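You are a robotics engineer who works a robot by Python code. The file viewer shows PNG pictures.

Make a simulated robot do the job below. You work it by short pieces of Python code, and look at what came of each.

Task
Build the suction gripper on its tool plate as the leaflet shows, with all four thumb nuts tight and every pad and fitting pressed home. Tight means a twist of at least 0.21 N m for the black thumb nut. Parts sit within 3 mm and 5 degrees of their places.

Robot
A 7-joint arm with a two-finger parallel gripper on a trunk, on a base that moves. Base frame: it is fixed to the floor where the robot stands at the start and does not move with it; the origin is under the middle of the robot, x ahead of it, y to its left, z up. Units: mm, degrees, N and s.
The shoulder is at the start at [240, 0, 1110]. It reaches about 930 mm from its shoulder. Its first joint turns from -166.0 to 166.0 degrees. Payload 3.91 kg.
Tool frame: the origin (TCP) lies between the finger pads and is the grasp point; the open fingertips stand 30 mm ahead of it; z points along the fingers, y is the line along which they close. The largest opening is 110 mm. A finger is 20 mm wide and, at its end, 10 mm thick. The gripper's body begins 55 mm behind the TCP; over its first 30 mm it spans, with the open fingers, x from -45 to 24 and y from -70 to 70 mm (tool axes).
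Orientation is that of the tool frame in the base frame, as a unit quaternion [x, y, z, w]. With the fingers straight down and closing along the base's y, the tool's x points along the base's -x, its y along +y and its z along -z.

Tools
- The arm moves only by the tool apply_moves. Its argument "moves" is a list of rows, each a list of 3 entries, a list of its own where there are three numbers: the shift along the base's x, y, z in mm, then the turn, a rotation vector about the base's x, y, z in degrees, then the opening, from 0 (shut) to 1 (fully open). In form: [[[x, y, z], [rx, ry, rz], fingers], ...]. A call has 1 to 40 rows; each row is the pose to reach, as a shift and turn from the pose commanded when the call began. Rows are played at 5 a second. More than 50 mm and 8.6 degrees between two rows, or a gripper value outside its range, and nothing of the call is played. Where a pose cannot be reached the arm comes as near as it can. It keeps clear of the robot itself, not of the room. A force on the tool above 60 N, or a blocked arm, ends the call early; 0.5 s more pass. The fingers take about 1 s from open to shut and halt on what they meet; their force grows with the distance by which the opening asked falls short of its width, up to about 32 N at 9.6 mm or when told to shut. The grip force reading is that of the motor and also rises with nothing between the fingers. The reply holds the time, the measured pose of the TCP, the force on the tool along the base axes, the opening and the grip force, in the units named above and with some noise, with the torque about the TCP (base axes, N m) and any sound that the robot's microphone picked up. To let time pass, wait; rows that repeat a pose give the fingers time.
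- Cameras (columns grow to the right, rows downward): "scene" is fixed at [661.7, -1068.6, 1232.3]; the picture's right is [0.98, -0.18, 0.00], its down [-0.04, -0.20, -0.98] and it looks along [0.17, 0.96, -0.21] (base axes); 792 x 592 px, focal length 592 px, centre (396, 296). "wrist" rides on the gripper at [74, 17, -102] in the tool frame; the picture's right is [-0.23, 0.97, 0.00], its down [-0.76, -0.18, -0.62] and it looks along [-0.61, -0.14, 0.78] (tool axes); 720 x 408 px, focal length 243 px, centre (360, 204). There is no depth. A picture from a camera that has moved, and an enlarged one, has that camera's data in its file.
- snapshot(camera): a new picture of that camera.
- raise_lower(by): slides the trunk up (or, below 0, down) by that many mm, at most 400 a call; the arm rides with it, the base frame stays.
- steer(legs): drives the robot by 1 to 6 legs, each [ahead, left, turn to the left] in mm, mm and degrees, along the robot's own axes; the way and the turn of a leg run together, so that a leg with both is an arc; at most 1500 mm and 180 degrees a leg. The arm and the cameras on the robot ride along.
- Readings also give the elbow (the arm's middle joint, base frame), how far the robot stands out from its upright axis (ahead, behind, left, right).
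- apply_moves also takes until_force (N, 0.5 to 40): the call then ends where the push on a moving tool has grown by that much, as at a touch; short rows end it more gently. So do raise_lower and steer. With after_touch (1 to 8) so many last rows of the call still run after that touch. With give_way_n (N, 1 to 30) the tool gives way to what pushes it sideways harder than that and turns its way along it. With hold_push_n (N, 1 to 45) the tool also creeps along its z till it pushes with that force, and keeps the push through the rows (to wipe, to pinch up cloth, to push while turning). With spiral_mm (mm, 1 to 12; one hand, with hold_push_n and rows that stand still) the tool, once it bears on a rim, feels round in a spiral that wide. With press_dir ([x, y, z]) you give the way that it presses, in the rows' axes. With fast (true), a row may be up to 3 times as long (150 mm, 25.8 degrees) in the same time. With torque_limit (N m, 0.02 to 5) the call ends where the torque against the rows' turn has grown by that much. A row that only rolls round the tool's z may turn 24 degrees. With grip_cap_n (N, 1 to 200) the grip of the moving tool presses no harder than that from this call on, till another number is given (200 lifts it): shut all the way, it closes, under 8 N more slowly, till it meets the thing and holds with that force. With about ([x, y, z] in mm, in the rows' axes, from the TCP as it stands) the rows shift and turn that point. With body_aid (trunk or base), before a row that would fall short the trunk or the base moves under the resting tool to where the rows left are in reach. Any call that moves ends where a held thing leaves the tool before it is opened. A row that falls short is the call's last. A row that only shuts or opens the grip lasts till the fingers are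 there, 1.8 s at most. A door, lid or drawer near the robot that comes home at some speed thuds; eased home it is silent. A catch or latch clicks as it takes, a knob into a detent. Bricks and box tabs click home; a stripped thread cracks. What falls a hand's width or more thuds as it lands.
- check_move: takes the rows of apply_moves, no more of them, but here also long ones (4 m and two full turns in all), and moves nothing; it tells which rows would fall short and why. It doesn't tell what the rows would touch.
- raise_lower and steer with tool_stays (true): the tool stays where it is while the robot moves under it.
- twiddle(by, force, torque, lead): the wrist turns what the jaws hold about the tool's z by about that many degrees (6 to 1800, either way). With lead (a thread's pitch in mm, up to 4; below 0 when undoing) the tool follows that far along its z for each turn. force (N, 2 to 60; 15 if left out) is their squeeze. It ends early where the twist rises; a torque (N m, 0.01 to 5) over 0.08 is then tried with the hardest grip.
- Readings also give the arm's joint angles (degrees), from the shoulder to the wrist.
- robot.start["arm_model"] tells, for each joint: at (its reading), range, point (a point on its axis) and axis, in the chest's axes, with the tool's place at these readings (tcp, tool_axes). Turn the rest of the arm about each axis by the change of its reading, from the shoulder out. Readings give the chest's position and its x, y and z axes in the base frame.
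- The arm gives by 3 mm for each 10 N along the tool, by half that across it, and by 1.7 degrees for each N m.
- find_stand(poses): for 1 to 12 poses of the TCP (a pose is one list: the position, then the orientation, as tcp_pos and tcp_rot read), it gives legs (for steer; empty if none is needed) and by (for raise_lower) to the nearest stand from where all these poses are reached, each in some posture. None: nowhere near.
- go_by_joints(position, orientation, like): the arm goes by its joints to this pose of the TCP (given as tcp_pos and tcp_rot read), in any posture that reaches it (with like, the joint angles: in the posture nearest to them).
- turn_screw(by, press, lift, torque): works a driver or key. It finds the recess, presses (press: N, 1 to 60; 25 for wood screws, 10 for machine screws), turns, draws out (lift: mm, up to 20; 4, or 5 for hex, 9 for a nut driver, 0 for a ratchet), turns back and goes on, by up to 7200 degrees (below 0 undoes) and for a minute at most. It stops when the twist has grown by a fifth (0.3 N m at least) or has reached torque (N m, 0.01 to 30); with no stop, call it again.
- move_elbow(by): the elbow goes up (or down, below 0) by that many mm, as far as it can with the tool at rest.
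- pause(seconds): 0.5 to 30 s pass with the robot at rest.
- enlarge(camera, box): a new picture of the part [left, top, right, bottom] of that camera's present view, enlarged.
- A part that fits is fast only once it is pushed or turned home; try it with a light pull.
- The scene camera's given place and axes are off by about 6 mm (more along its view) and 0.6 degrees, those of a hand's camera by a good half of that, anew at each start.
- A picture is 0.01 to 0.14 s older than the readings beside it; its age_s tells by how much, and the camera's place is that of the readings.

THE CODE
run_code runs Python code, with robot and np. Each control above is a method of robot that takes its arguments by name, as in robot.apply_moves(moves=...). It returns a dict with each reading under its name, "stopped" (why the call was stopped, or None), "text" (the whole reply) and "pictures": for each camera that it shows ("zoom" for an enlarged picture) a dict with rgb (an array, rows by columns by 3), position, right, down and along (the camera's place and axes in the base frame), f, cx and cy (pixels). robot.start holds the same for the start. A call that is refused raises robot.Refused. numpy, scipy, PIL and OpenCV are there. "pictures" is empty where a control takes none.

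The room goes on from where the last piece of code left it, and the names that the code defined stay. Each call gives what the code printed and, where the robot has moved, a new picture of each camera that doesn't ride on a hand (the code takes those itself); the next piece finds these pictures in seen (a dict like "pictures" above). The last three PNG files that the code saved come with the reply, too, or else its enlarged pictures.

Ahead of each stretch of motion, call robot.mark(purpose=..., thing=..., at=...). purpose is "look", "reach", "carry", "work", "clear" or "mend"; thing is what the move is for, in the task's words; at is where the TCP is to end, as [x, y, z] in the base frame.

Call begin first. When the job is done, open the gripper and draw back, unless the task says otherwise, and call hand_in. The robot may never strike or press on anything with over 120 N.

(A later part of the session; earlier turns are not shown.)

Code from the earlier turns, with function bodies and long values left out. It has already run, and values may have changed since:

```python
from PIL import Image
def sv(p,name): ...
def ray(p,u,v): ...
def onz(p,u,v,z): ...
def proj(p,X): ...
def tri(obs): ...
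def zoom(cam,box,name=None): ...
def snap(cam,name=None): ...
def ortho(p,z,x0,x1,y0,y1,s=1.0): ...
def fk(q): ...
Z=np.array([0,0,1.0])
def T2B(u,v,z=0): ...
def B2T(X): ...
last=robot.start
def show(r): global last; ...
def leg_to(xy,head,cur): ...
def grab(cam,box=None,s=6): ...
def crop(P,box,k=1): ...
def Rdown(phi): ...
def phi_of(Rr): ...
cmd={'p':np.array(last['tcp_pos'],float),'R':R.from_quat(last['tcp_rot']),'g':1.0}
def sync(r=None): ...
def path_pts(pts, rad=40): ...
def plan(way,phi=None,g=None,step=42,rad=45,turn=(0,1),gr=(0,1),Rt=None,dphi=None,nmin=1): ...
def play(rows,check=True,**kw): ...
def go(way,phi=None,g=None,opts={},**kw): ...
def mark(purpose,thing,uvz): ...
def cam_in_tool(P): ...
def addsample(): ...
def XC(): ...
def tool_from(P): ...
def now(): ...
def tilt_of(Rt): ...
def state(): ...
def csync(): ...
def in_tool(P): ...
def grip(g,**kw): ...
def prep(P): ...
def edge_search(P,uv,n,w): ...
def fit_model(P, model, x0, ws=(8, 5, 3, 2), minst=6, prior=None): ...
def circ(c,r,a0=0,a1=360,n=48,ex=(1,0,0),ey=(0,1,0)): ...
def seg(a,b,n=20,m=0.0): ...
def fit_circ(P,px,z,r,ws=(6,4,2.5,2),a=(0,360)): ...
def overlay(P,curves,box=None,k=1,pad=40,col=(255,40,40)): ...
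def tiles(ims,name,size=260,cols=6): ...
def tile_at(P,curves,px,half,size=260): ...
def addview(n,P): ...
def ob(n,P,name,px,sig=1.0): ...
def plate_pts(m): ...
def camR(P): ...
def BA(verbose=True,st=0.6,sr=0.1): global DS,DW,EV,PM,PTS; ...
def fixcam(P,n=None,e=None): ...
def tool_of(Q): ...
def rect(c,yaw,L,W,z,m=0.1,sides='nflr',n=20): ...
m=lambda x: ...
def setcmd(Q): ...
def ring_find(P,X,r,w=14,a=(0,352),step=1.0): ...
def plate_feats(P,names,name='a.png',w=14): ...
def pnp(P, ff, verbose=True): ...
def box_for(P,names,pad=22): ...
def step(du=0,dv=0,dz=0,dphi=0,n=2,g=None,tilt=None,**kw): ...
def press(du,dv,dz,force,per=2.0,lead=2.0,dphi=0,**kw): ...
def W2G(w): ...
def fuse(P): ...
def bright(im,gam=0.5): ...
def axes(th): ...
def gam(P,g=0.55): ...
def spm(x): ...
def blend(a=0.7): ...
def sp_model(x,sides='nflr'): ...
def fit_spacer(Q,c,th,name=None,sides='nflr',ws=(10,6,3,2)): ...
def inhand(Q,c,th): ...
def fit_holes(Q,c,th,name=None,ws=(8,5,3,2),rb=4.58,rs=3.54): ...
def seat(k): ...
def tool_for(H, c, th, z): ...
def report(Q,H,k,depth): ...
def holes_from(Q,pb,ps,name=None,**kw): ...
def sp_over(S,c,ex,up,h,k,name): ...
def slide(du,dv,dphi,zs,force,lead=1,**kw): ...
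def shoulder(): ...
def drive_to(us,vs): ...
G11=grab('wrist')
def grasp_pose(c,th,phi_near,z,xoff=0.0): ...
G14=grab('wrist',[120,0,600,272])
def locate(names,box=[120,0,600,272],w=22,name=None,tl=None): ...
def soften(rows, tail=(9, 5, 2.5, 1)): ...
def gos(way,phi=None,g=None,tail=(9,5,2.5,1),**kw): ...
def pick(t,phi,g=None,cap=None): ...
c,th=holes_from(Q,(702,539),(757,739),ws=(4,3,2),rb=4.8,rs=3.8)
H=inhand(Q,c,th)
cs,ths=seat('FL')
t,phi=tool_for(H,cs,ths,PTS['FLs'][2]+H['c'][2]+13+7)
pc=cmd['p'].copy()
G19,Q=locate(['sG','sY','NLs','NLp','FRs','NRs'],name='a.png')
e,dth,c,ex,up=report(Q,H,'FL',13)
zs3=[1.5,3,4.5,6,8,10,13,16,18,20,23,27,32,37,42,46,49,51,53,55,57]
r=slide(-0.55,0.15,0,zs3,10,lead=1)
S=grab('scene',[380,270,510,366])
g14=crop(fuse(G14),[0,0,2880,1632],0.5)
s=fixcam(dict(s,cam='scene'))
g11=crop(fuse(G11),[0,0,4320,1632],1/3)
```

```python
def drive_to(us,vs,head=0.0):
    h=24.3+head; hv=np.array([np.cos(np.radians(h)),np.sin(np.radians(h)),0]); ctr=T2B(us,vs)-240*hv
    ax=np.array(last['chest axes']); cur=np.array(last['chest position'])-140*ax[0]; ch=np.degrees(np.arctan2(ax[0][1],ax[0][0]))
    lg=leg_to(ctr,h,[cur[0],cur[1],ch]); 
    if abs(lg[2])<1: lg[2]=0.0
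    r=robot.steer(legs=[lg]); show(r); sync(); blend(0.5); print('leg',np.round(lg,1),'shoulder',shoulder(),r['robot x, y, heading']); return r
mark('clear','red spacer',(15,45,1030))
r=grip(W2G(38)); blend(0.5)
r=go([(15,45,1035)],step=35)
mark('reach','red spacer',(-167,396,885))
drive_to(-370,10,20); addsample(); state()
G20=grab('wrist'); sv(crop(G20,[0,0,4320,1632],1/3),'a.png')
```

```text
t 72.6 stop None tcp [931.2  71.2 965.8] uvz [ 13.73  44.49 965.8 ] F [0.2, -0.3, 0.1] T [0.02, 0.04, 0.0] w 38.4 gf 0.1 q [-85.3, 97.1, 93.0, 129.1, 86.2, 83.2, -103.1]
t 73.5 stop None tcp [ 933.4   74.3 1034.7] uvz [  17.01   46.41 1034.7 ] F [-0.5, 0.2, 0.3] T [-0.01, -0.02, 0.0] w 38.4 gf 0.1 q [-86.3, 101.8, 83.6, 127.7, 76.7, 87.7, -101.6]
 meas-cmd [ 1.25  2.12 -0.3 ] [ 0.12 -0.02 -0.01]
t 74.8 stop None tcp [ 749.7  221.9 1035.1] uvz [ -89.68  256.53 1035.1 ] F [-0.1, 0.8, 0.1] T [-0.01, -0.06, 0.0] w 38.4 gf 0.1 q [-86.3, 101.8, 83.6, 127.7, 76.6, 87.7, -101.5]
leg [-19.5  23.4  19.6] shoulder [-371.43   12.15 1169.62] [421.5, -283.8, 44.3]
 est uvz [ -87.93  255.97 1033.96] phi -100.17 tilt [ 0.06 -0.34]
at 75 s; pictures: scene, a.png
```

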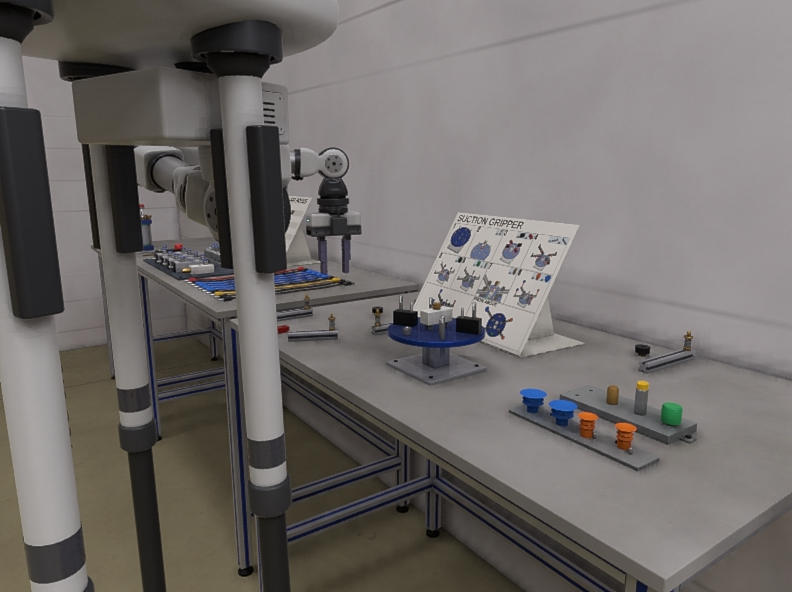

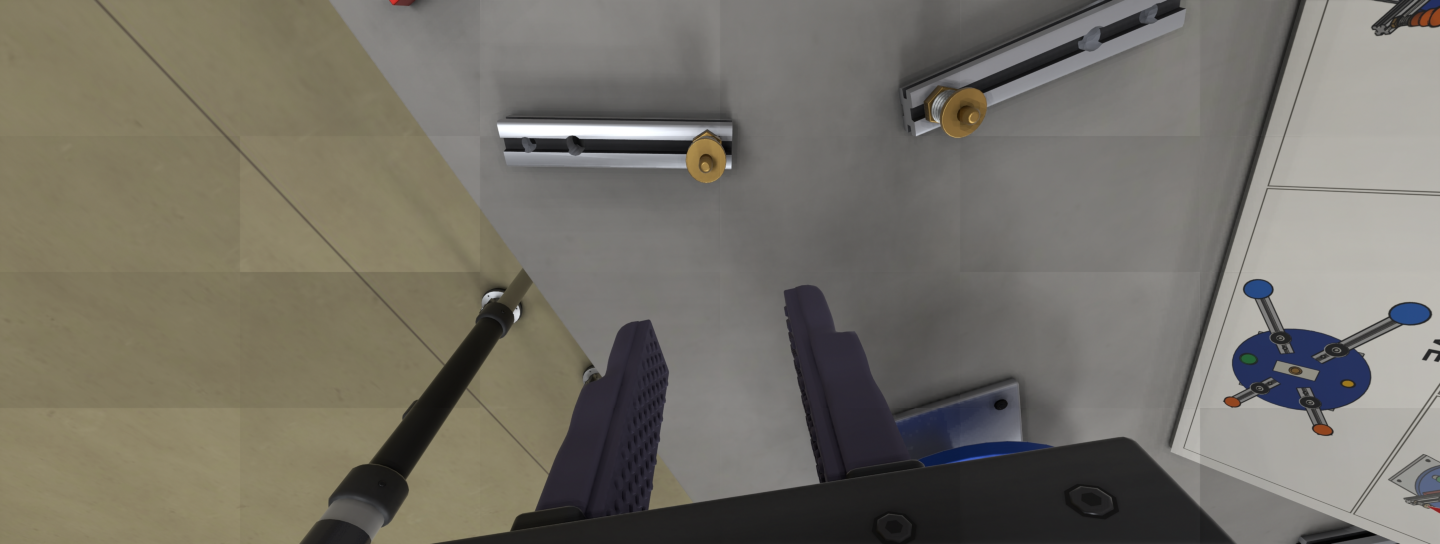

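```python
g20=crop(fuse(G20),[0,0,4320,1632],1/3)
for k,a,z in [('L2 small',(529,145),872),('L2 big',(574,146),872),('L2 stem',(706,167),909),('L3 small',(1152,14),872),('L3 big',(1091,40),872),('L3 stem',(972,118),909)]: print(k,B2T(onz(g20,*a,z)))
sv(crop(G20,[1450,280,2250,600],2),'b.png')
r=gos([(-166,396,975),(-166,396,935)],phi=185.5,rad=50,turn=(0,0.9),tail=(6,2)); addsample(); state()
G21=grab('wrist'); sv(crop(G21,[0,0,4320,1632],1/3),'a.png')
```

```text
L2 small [-163.31  316.93  872.  ]
L2 big [-143.52  307.96  872.  ]
L2 stem [-84.45 281.21 909.  ]
L3 small [108.57 253.9  872.  ]
L3 big [ 85.32 254.37 872.  ]
L3 stem [ 21.84 255.34 909.  ]
13 rows
t 77.8 stop None tcp [622.8 317.5 937.7] uvz [-165.99  395.88  937.7 ] F [-0.1, 0.7, 0.3] T [-0.02, 0.02, -0.03] w 38.4 gf 0.1 q [-100.3, 89.6, 94.1, 116.8, 92.2, 86.6, -2.1]
 meas-cmd [ 0.05 -0.1   2.7 ] [-0.11 -0.03  0.11]
 est uvz [-165.4   396.13  936.53] phi -174.47 tilt [-0.    0.02]
at 78 s; pictures: scene, b.png, a.png
```

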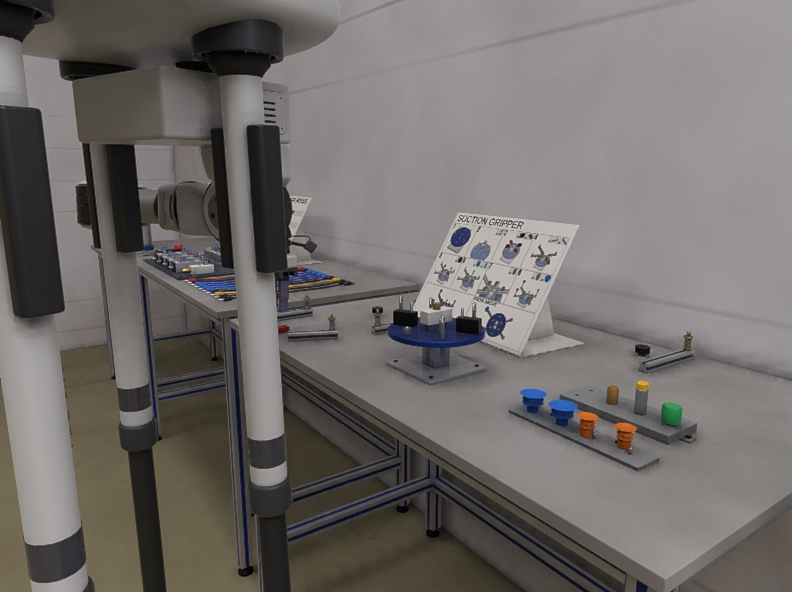

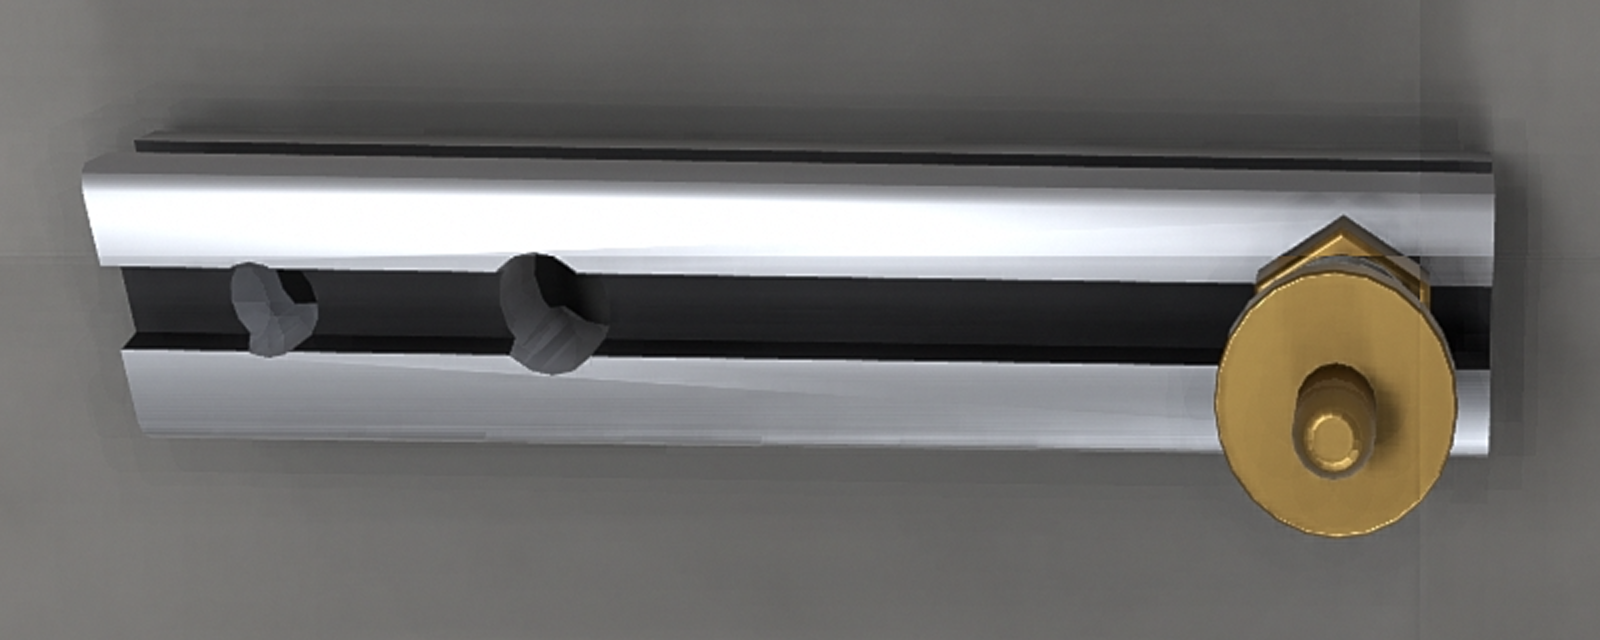

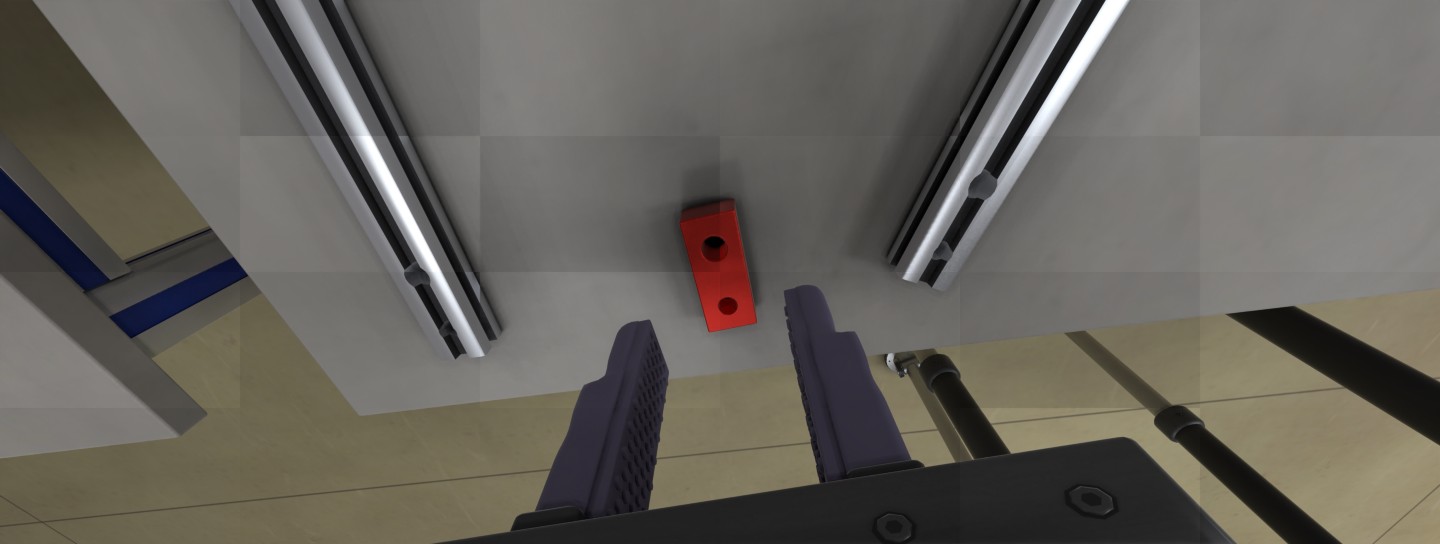

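```python
Q=fuse(G21); c,th=holes_from(Q,(714*3,249*3),(728*3,306*3),ws=(5,3,2),rb=4.8,rs=3.8); t,phi=grasp_pose(c,th,185,884.3); print(t,phi)
G22=pick(t,phi); sv(crop(G22,[300,200,1140,1100],1),'a.png')
Q=fuse(G22); pb,ps=proj(Q,c+11.5*axes(th)[0]),proj(Q,c-11.5*axes(th)[0]); print(pb,ps)
c,th=holes_from(Q,pb,ps,'b.png',ws=(12,8,5,3,2),rb=4.8,rs=3.8); H=inhand(Q,c,th)
```

```text
holes [-167.76  395.9   864.69] th 4.93 [4.77 3.86] {'med': 0.2980713507892321, 'inl': 0.7708333333333334}
[-166.79  396.28  884.3 ] 184.93056141392796
4 rows
t 79.1 stop None tcp [622.2 318.3 886.5] uvz [-166.21  396.86  886.5 ] F [0.2, 0.5, 0.7] T [0.0, 0.0, 0.02] w 38.4 gf 0.1 q [-100.0, 86.4, 99.8, 115.6, 97.6, 82.8, -1.4]
 meas-cmd [0.3  0.76 2.2 ] [-0.03  0.11  0.2 ]
t 79.8 stop None tcp [622.2 318.4 886.4] uvz [-166.17  396.95  886.4 ] F [0.3, 0.3, -0.4] T [0.0, 0.01, 0.01] w 19.6 gf 31.9 q [-100.0, 86.4, 99.9, 115.6, 97.6, 82.8, -1.4]
 est uvz [-165.77  397.04  885.68] phi -174.98 tilt [-0.1  -0.03]
[707.02 536.87] [758.46 733.6 ]
holes [-167.31  396.05  865.15] th 4.93 [4.79 3.85] {'med': 0.36729031533476614, 'inl': 0.71875}
inhand [-1.38  0.81 20.89] dth 179.91 [ -0.1    0.03 -57.3 ]
at 80 s; pictures: scene, a.png, b.png
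```

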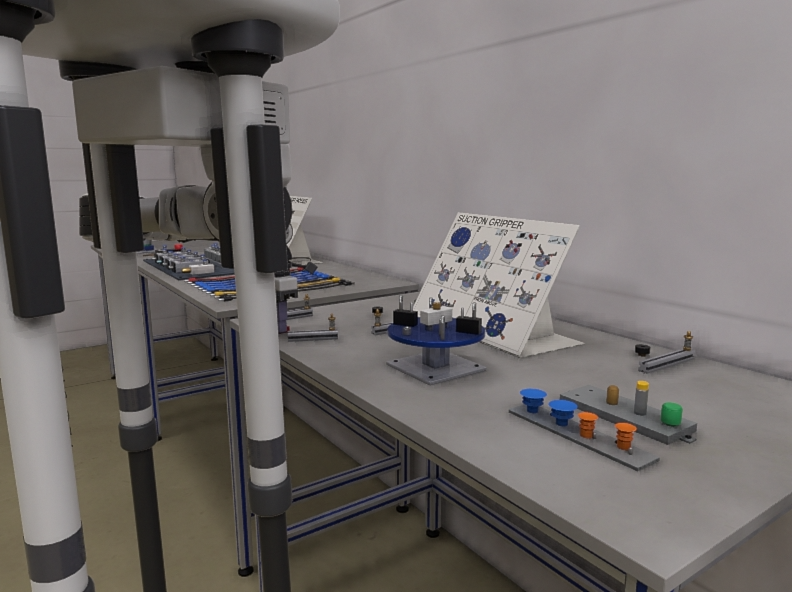

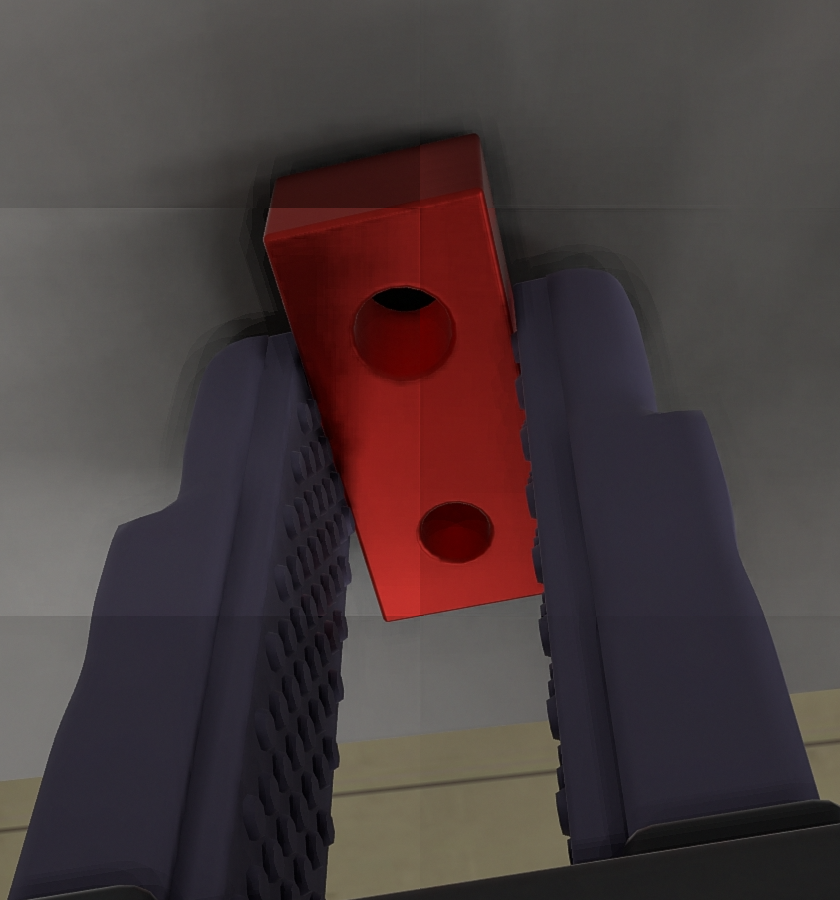

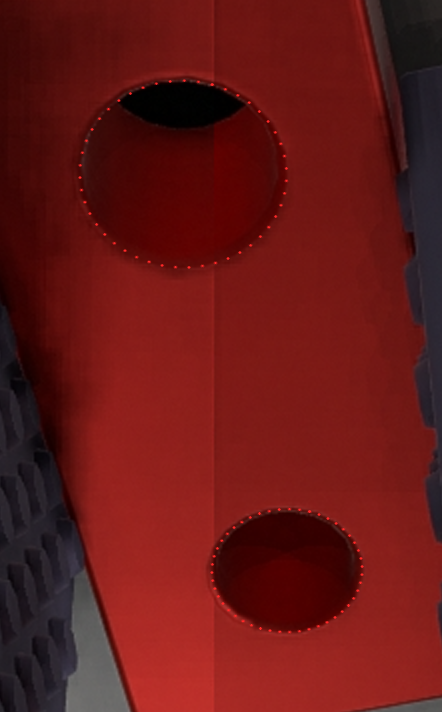

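```python
cs,ths=seat('NR'); t,phi=tool_for(H,cs,ths,PTS['NRs'][2]+H['c'][2]+13+7); print(t,phi)
blend(0.5); mark('carry','red spacer',(t[0],t[1],966))
r=gos([(-166,397,970),(-70,150,1046),(t[0],t[1],1048),t],phi=phi,rad=60,turn=(0.08,0.88)); print(r['elbow'])
pc=cmd['p'].copy()
G23,Q=locate(['sG','sY','FRs','FRp','NLs'],name='a.png')
e,dth,c,ex,up=report(Q,H,'NR',13); print('meas-cmd',B2T(cmd['p'])-B2T(pc))
S=grab('scene',[380,250,510,346]); sp_over(S,c,ex,up,13,'NR','b.png')
```

```text
[ -46.84  -67.99 1016.  ] 60.77840082291857
25 rows
t 85.1 stop None tcp [ 922.   -56.3 1016.6] uvz [ -47.13  -67.92 1016.6 ] F [0.2, -0.7, -0.4] T [-0.02, -0.02, 0.0] w 19.5 gf 31.9 q [-35.3, 98.5, 83.7, 135.6, 79.4, 87.9, 38.5]
 meas-cmd [-0.28 -0.05  0.6 ] [-0.41 -0.06  0.14]
[695.3, 228.7, 1223.7]
sG [  3.48 -12.4 ] 3.95 0.09 1.0
sY [-13.44  -1.67] 4.35 0.63 0.27
FRs [ -0.31 -12.56] 2.96 0.21 0.73
FRp [23.29 -2.95] 1.75 0.28 0.16
NLs [14.   20.36] 3.0 0.34 0.07
pnp e [-0.15  1.42  0.68 -0.03 -0.01 -0.02] res {'sG': [-0.1, 0.0], 'FRs': [0.1, 0.1]}
tool [ -45.92  -68.64 1015.56] phi 60.88 tilt [-0.11 -0.4 ] | need du,dv [-0.85  0.91] dth -0.10 gap to stud top 6.5 part tilt [0.13 0.5 ]
meas-cmd [ 0.93 -0.65 -0.44]
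at 85 s; pictures: scene, a.png, b.png
```

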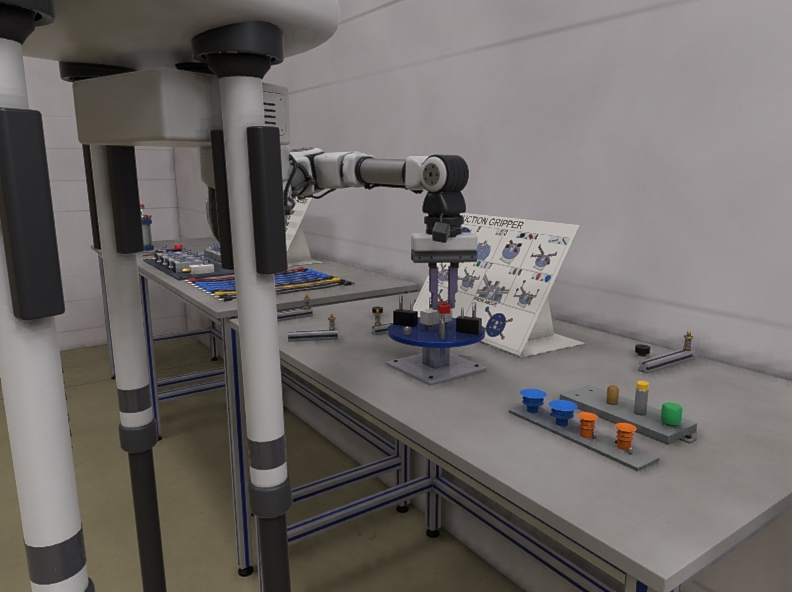

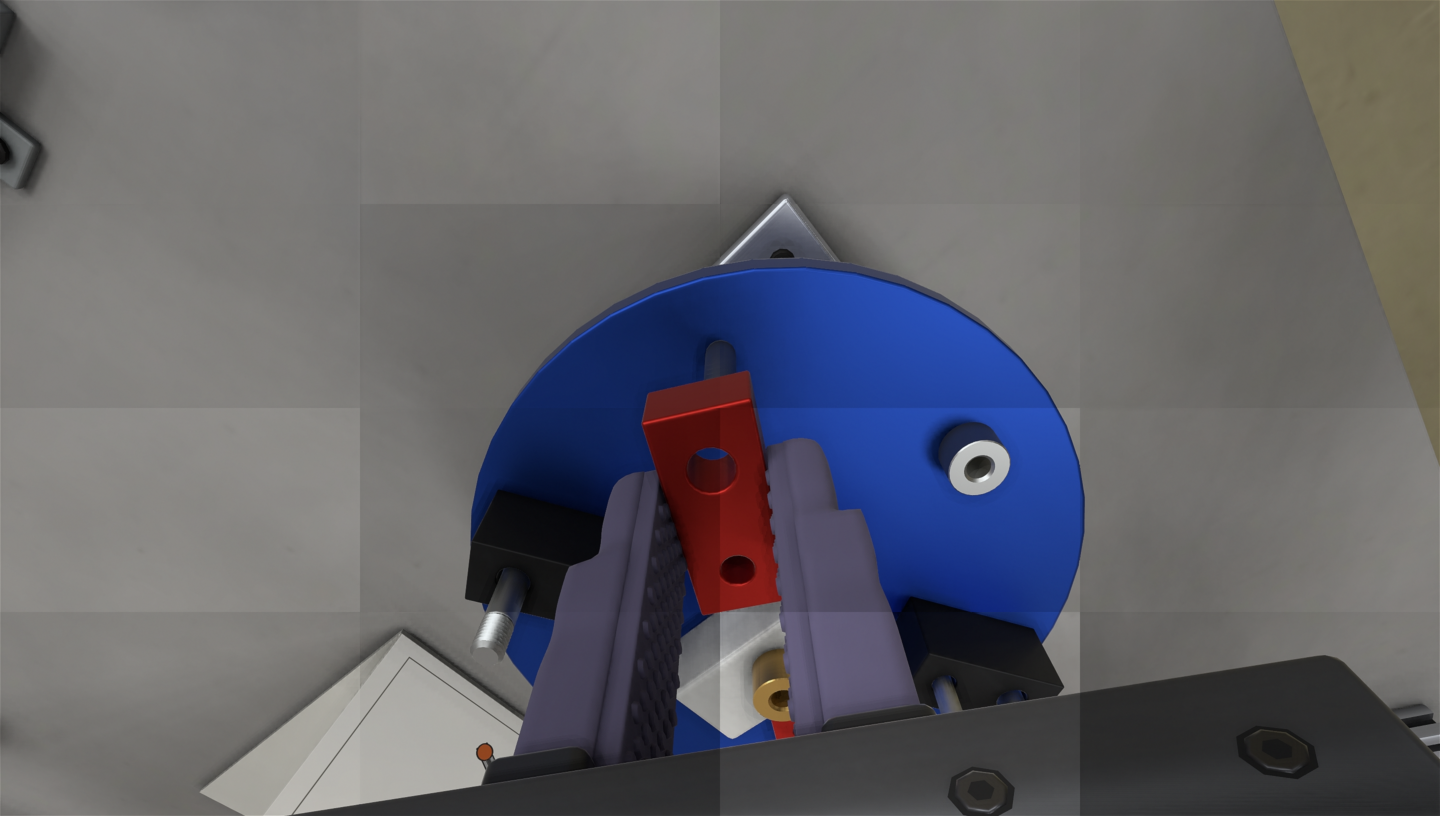

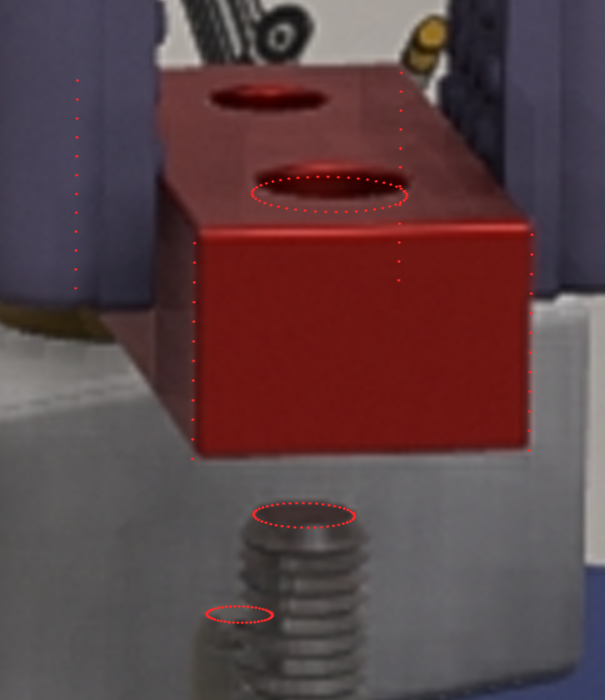

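```python
r=slide(-0.6,1.0,-0.1,zs3,10,lead=1); state()
S=grab('scene',[380,270,510,366]); sv(crop(S,[0,100,600,500],2.0),'b.png')
```

```text
t 89.9 stop stopped in row 21: the force on the tool changed by as much as was asked; the commanded pose now lies on the row's line, as far along as the tool got tcp [923.  -56.4 966.6] uvz [-46.26 -68.43 966.6 ] F [-0.4, 0.2, 1.0] T [0.04, 0.02, -0.02] w 19.5 gf 32.2 q [-34.5, 95.2, 91.5, 136.6, 87.7, 85.2, 37.6]

 est uvz [-46.76 -67.17 966.93] phi 60.65 tilt [ 0.09 -0.06]
at 90 s; pictures: scene, b.png
```

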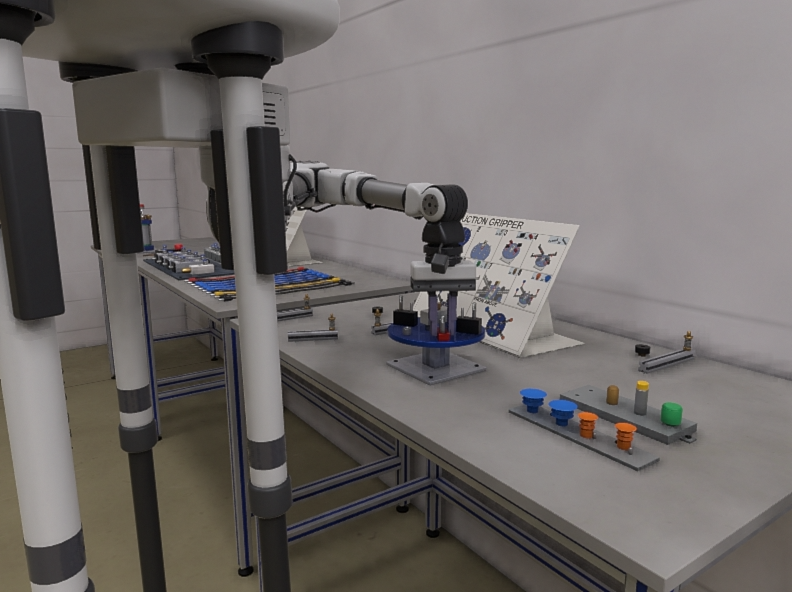

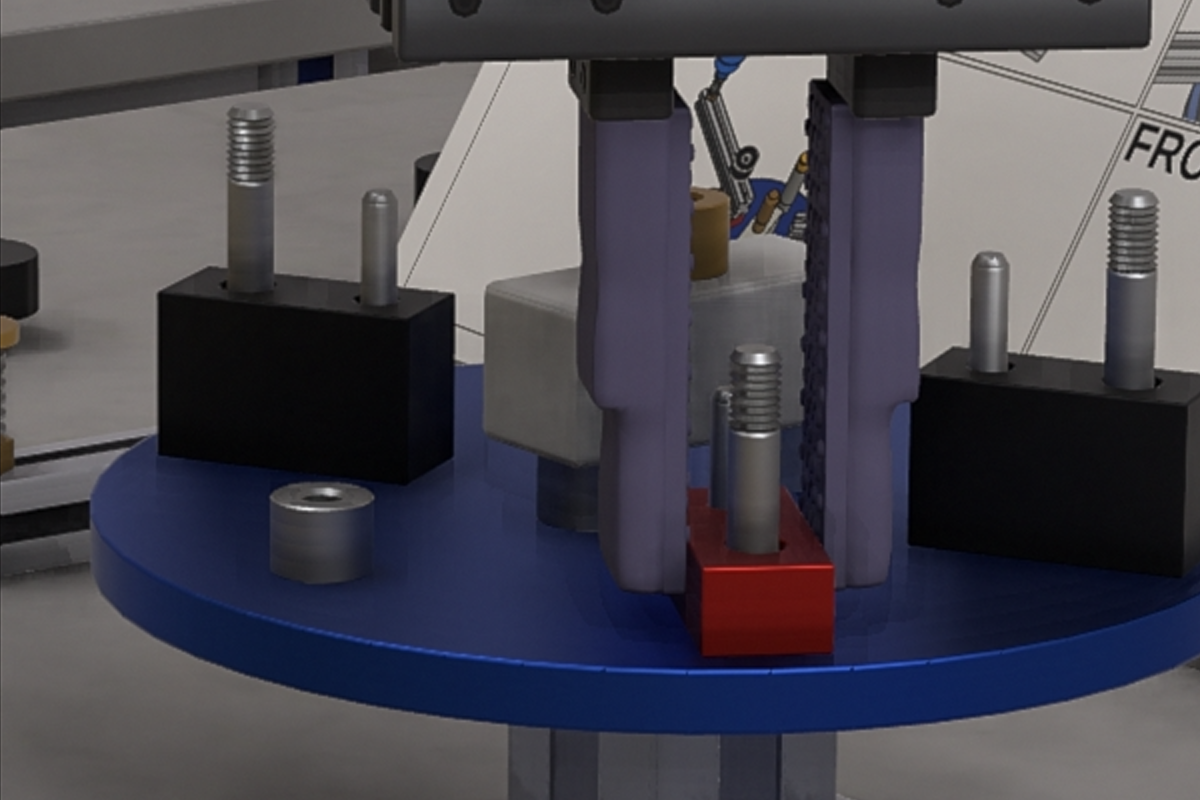

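```python
mark('clear','red spacer',(-46.5,-68,1030))
r=grip(W2G(38)); blend(0.5)
mark('reach','short arm',(-139,306,885))
r=gos([(-46.5,-68,1045),(-65,130,1040),(-139,306,985),(-139,306,945)],phi=155.6,rad=60,turn=(0.15,0.9),tail=(6,2)); addsample(); state()
G24=grab('wrist',[240,0,480,272]); sv(G24,'a.png')
```

```text
t 91.3 stop None tcp [921.  -57.1 967.6] uvz [-48.37 -68.24 967.6 ] F [1.0, 0.3, -0.2] T [-0.02, -0.01, 0.04] w 38.3 gf 0.2 q [-34.5, 95.3, 91.3, 136.6, 87.4, 85.3, 37.5]
19 rows
t 95.4 stop None tcp [683.  246.7 943.5] uvz [-140.26  306.58  943.5 ] F [0.3, -0.8, 1.0] T [-0.01, -0.03, -0.04] w 38.3 gf 0.0 q [-96.1, 92.3, 94.3, 128.5, 90.7, 85.3, 12.1]
 meas-cmd [-1.39  0.01 -1.5 ] [-0.23 -0.    0.1 ]
 est uvz [-139.96  307.76  944.14] phi 155.67 tilt [-0.09 -0.16]
at 95 s; pictures: scene, a.png
```

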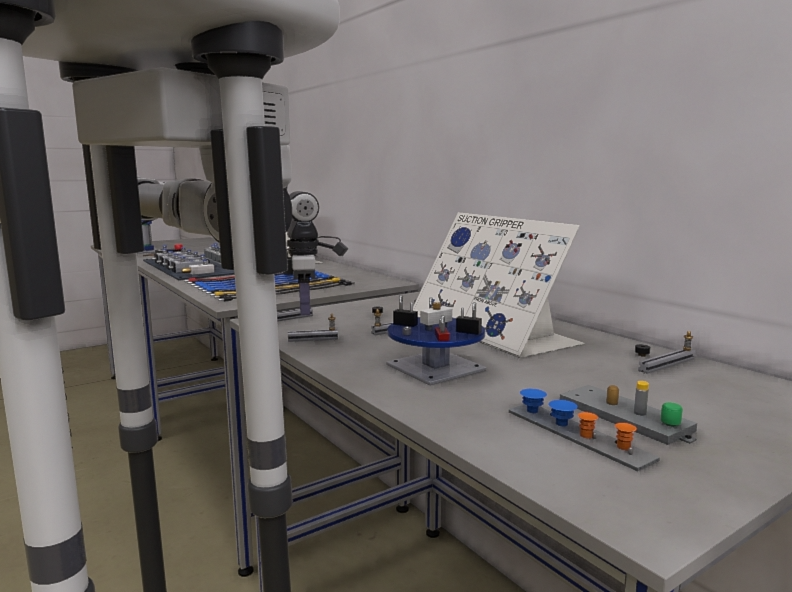

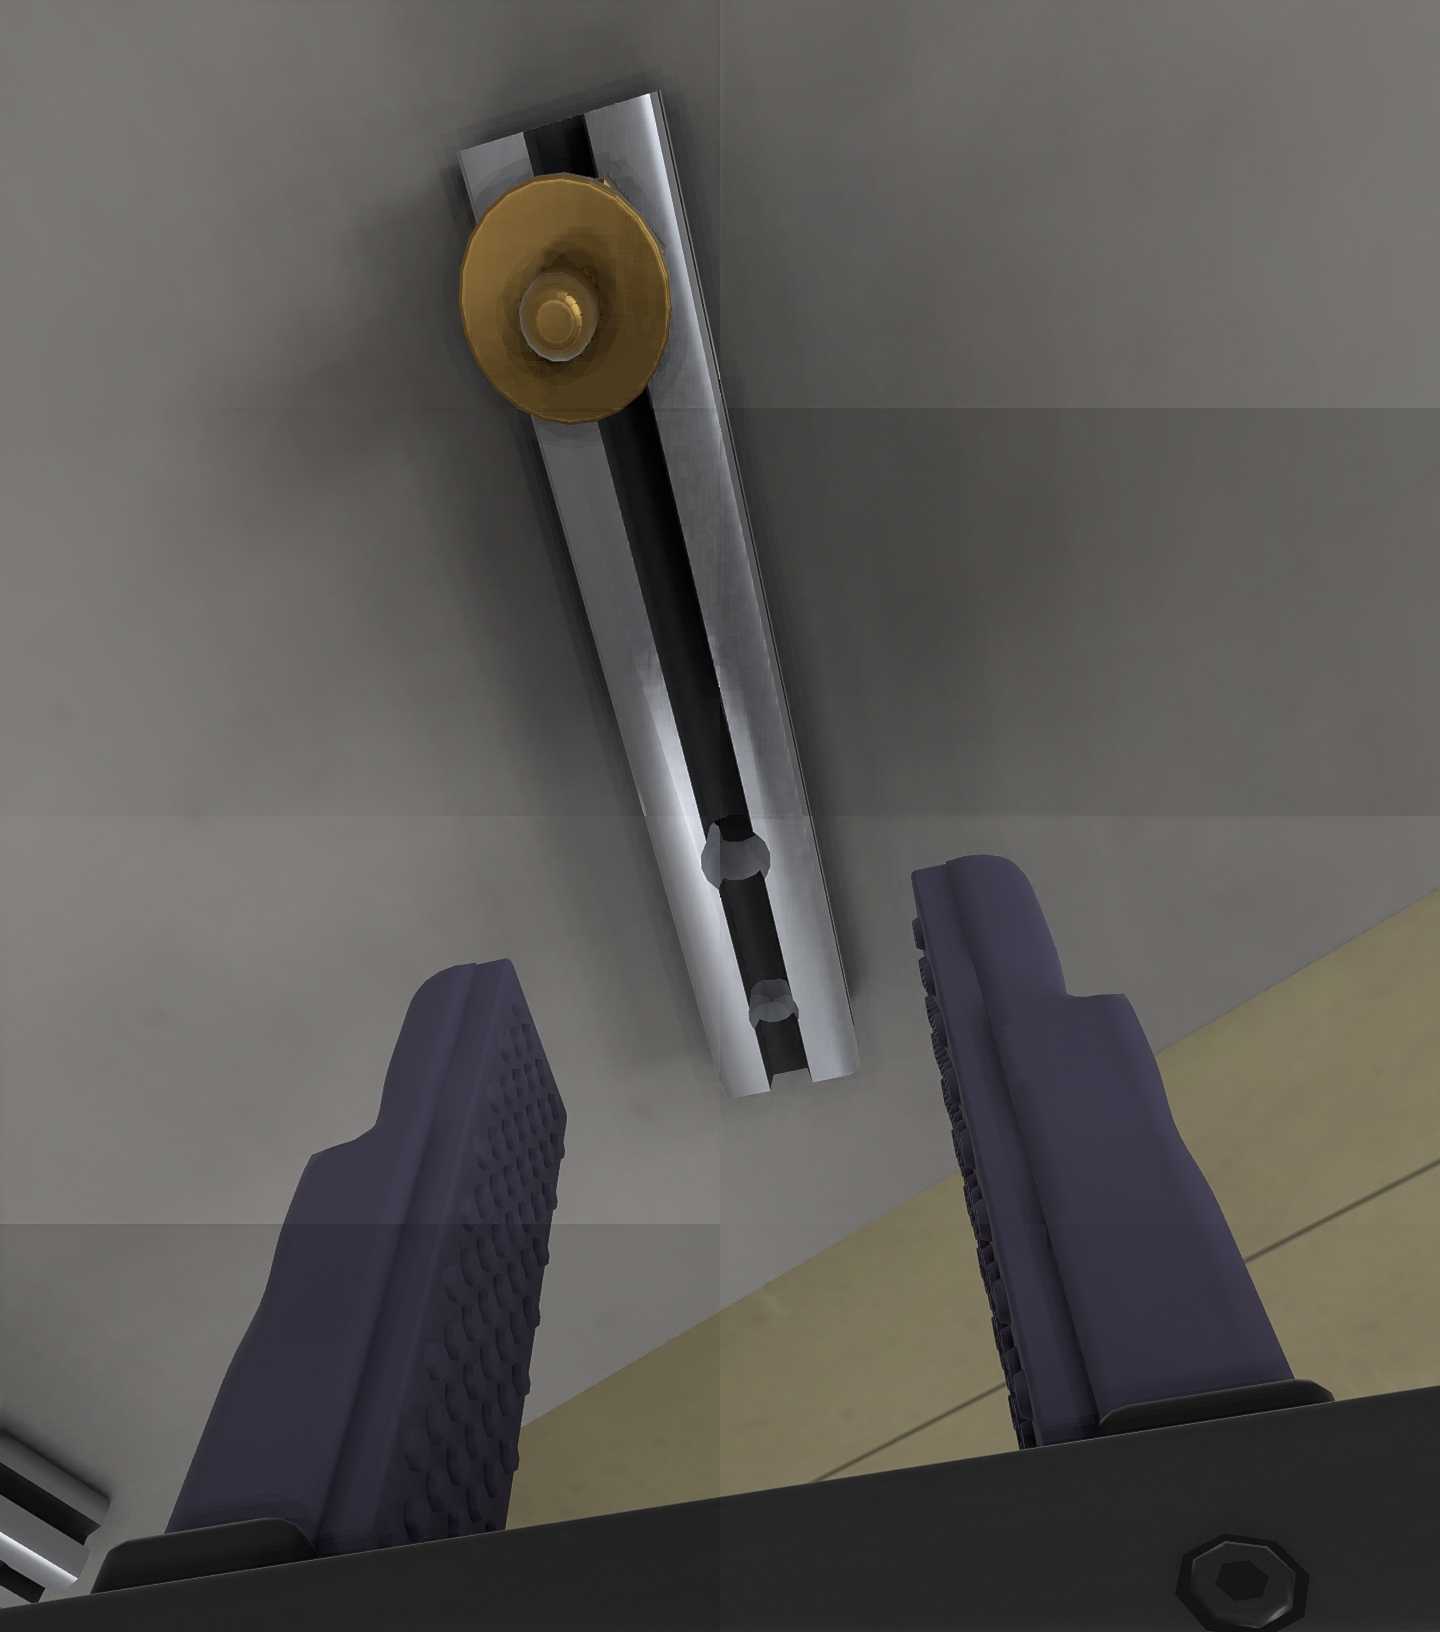

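```python
AD=dict(sw=3.0,e=10.0,Lo=84.5,xs=74.5,hc=28.0,rc=9.0,d=4.0,rb=4.6,rs=3.6,ht=37.0)
def arm_frame(x):
    ex,ey=axes(x[2]); pit=np.radians(x[4]) if len(x)>4 else 0; ez=Z*np.cos(pit)-ex*np.sin(pit); ex=ex*np.cos(pit)+Z*np.sin(pit)
    return np.array([x[0],x[1],x[3]]),ex,ey,ez
def arm_curves(x,A,parts,xmax=None):
    c,ex,ey,ez=arm_frame(x); W=lambda a,b,h=0:c+ex*a+ey*b+ez*h; out=[]
    xm=xmax or A['xs']-24
    for s in (1,-1):
        if 's' in parts: out+=[seg(W(17,s*A['sw']),W(xm,s*A['sw']),24),seg(W(-8,s*A['sw']),W(6.5,s*A['sw']),12),seg(W(-11.5-A['e']+1,s*A['sw']),W(-15,s*A['sw']),6)]
        if 'h' in parts: out+=[circ(W(11.5,0),A['rb'],s*48,s*132,14,ex,ey)]
        if 'e' in parts: out+=[seg(W(-11.5-A['e'],s*3.6),W(-11.5-A['e'],s*7.8),10)]
        if 'o' in parts: out+=[seg(W(A['Lo'],s*3.6),W(A['Lo'],s*7.8),10)]
    if 'f' in parts: out+=[circ(W(11.5,0,-A['d']),A['rb'],150,210,10,ex,ey),circ(W(-11.5,0,-A['d']),A['rs'],135,225,10,ex,ey),circ(W(-11.5,0,-A['d']),A['rs'],-40,40,10,ex,ey)]
    if 'F' in parts: out+=[circ(W(11.5,0,-A['d']),A['rb'],-30,30,10,ex,ey),circ(W(-11.5,0,-A['d']),A['rs'],135,225,10,ex,ey),circ(W(-11.5,0,-A['d']),A['rs'],-40,40,10,ex,ey)]
    if 'c' in parts: out+=[circ(W(A['xs'],0,A['hc']),A['rc'],0,352,45,ex,ey)]
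    return out
Q=fuse(G24); q20=fuse(G20)
zt_=872.3
for nm,px in [('big',(735,860)),('small',(774,1016)),('end',(791,1086)),('out',(556,122))]: print(nm,B2T(onz(Q,*px,zt_)))
print(B2T(tri([(Q,556,322),(q20,1450+1331/2,280+440/2)])[0]),B2T(tri([(Q,565,299),(q20,1450+1336/2,280+404/2)])[0]))
```

```text
big [-144.91  308.5   872.3 ]
small [-166.15  317.89  872.3 ]
end [-176.73  322.64  872.3 ]
out [-75.28 277.19 872.3 ]
[-85.35 282.07 910.91] [-85.08 282.02 899.81]
at 95 s; pictures: none, as the robot has not moved
```

```python
b=onz(Q,735,860,zt_); s=onz(Q,774,1016,zt_); c=(b+s)/2
AD.update(e=11.4,Lo=87.8,xs=77,hc=27.5,rc=9.0)
keys=['sw','e','Lo','xs','rc','d','rb','rs']
def mm(y):
    A=dict(AD,**dict(zip(keys,y[3:]))); return arm_curves([y[0],y[1],y[2],zt_],A,'sheofc')
y,q=fit_model(Q,mm,[c[0],c[1],-24.1]+[AD[k] for k in keys],ws=(8,5,3,2)); print(B2T(np.r_[y[:2],0]),y[2],dict(zip(keys,y[3:].round(2))),q)
Image.fromarray(overlay(Q,mm(y),box=[620,740,920,1140],k=3)).save('a.png'); Image.fromarray(overlay(Q,mm(y),box=[420,60,760,480],k=2.5)).save('b.png')
```

```text
[-155.6   313.19    0.  ] -23.941519843506565 {'sw': np.float64(3.0), 'e': np.float64(11.78), 'Lo': np.float64(88.04), 'xs': np.float64(75.88), 'rc': np.float64(8.85), 'd': np.float64(3.97), 'rb': np.float64(4.39), 'rs': np.float64(3.34)} {'med': 0.11921302939809425, 'inl': 0.9162995594713657}
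at 95 s; pictures: a.png, b.png
```

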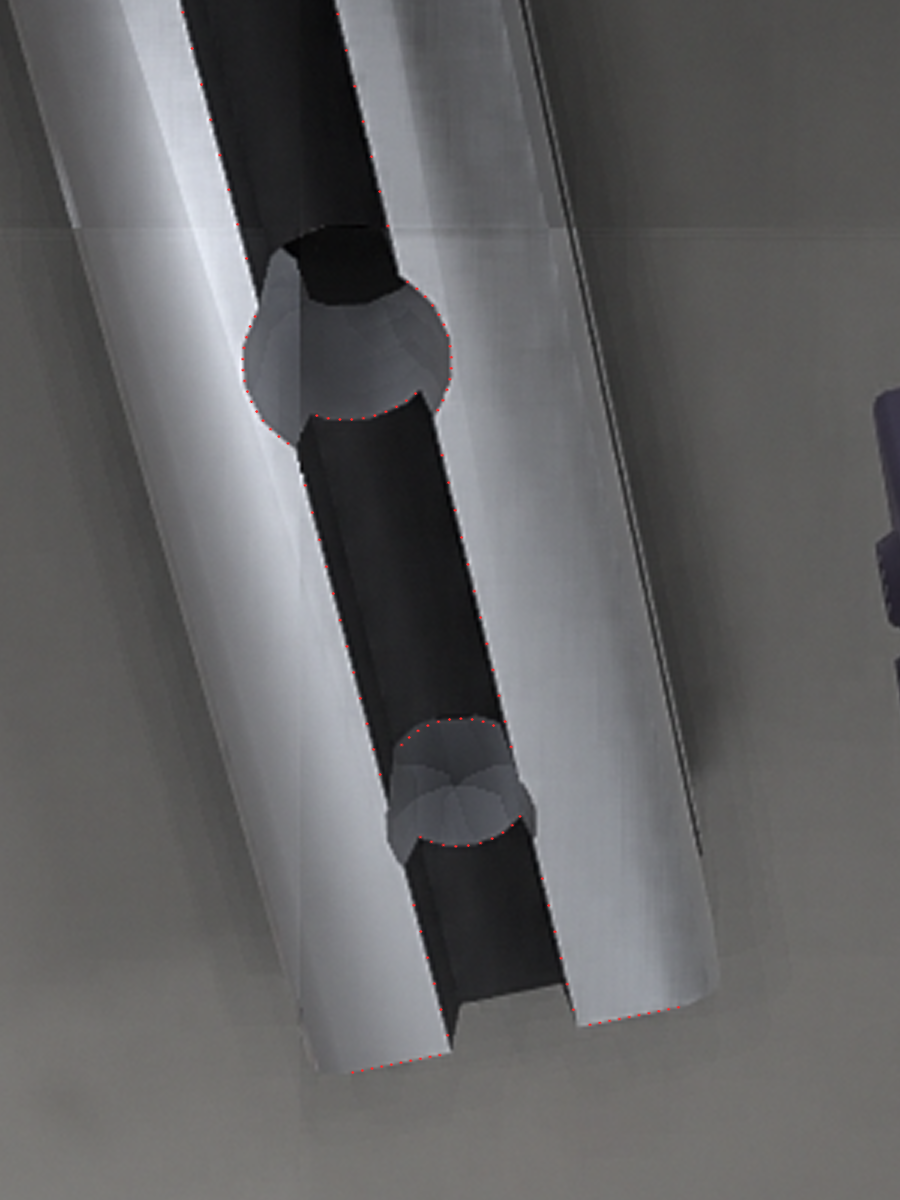

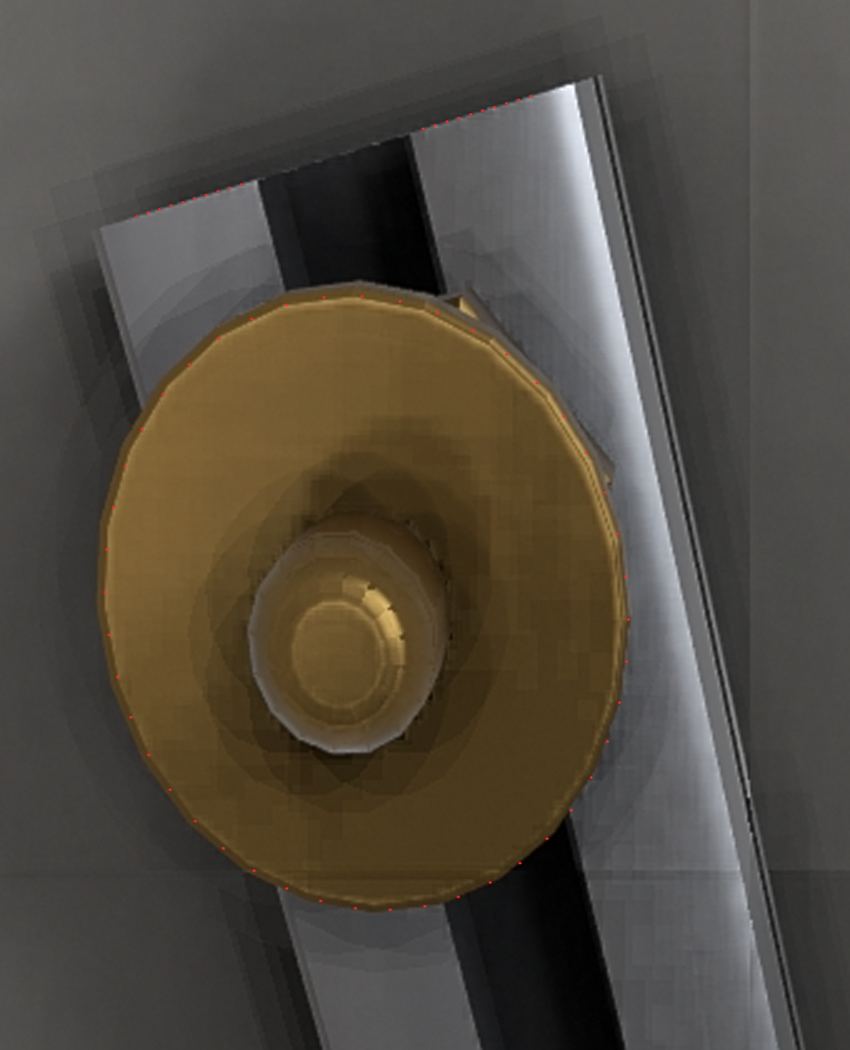

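```python
AD.update(e=12,Lo=88.5,xs=76.5,rc=8.9,rb=4.4,rs=3.38,hc=27.5)
def fit_arm(Q,x0,parts,name=None,ws=(10,6,3,2),A=None,pitch=False,xmax=None):
    A=A or AD; x0=list(x0[:4])+([x0[4] if len(x0)>4 else 0] if pitch else [])
    m=lambda x:arm_curves(x,A,parts,xmax)
    x,q=fit_model(Q,m,x0,ws=ws); print('arm',B2T(np.r_[x[:2],x[3]]),'th %.2f'%x[2],'pitch',x[4:],q)
    if name: Image.fromarray(overlay(Q,m(x),k=1.0 if 'c' in parts else 1.6)).save(name)
    return x
xa=fit_arm(Q,[y[0],y[1],y[2],871.5],'sheofc')
c,ex,ey,ez=arm_frame(xa); t,phi=grasp_pose(c+ex*16.5,xa[2],155,885.0); print(t,phi)
mark('reach','short arm',t)
G25=pick(t,phi); G25=grab('wrist',[240,0,480,272]); sv(G25,'a.png')
```

```text
arm [-155.99  313.47  871.29] th -23.96 pitch [] {'med': 0.21312656344214717, 'inl': 0.8370044052863436}
[-139.87  306.64  885.  ] 156.04057621965518
5 rows
t 96.7 stop None tcp [684.3 246.7 884. ] uvz [-139.08  306.05  884.  ] F [0.1, 0.0, 0.8] T [0.0, 0.03, -0.01] w 38.3 gf 0.0 q [-95.5, 87.5, 102.3, 127.3, 99.7, 81.8, 11.1]
 meas-cmd [ 0.97 -0.21 -1.  ] [0.11 0.   0.12]
t 97.5 stop None tcp [684.4 246.8 884. ] uvz [-138.95  306.1   884.  ] F [1.5, -0.1, 0.0] T [-0.01, 0.05, 0.04] w 19.6 gf 32.1 q [-95.5, 87.5, 102.3, 127.3, 99.7, 81.8, 11.1]
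 est uvz [-138.98  306.14  884.6 ] phi 156.09 tilt [0.16 0.14]
at 98 s; pictures: scene, a.png
```

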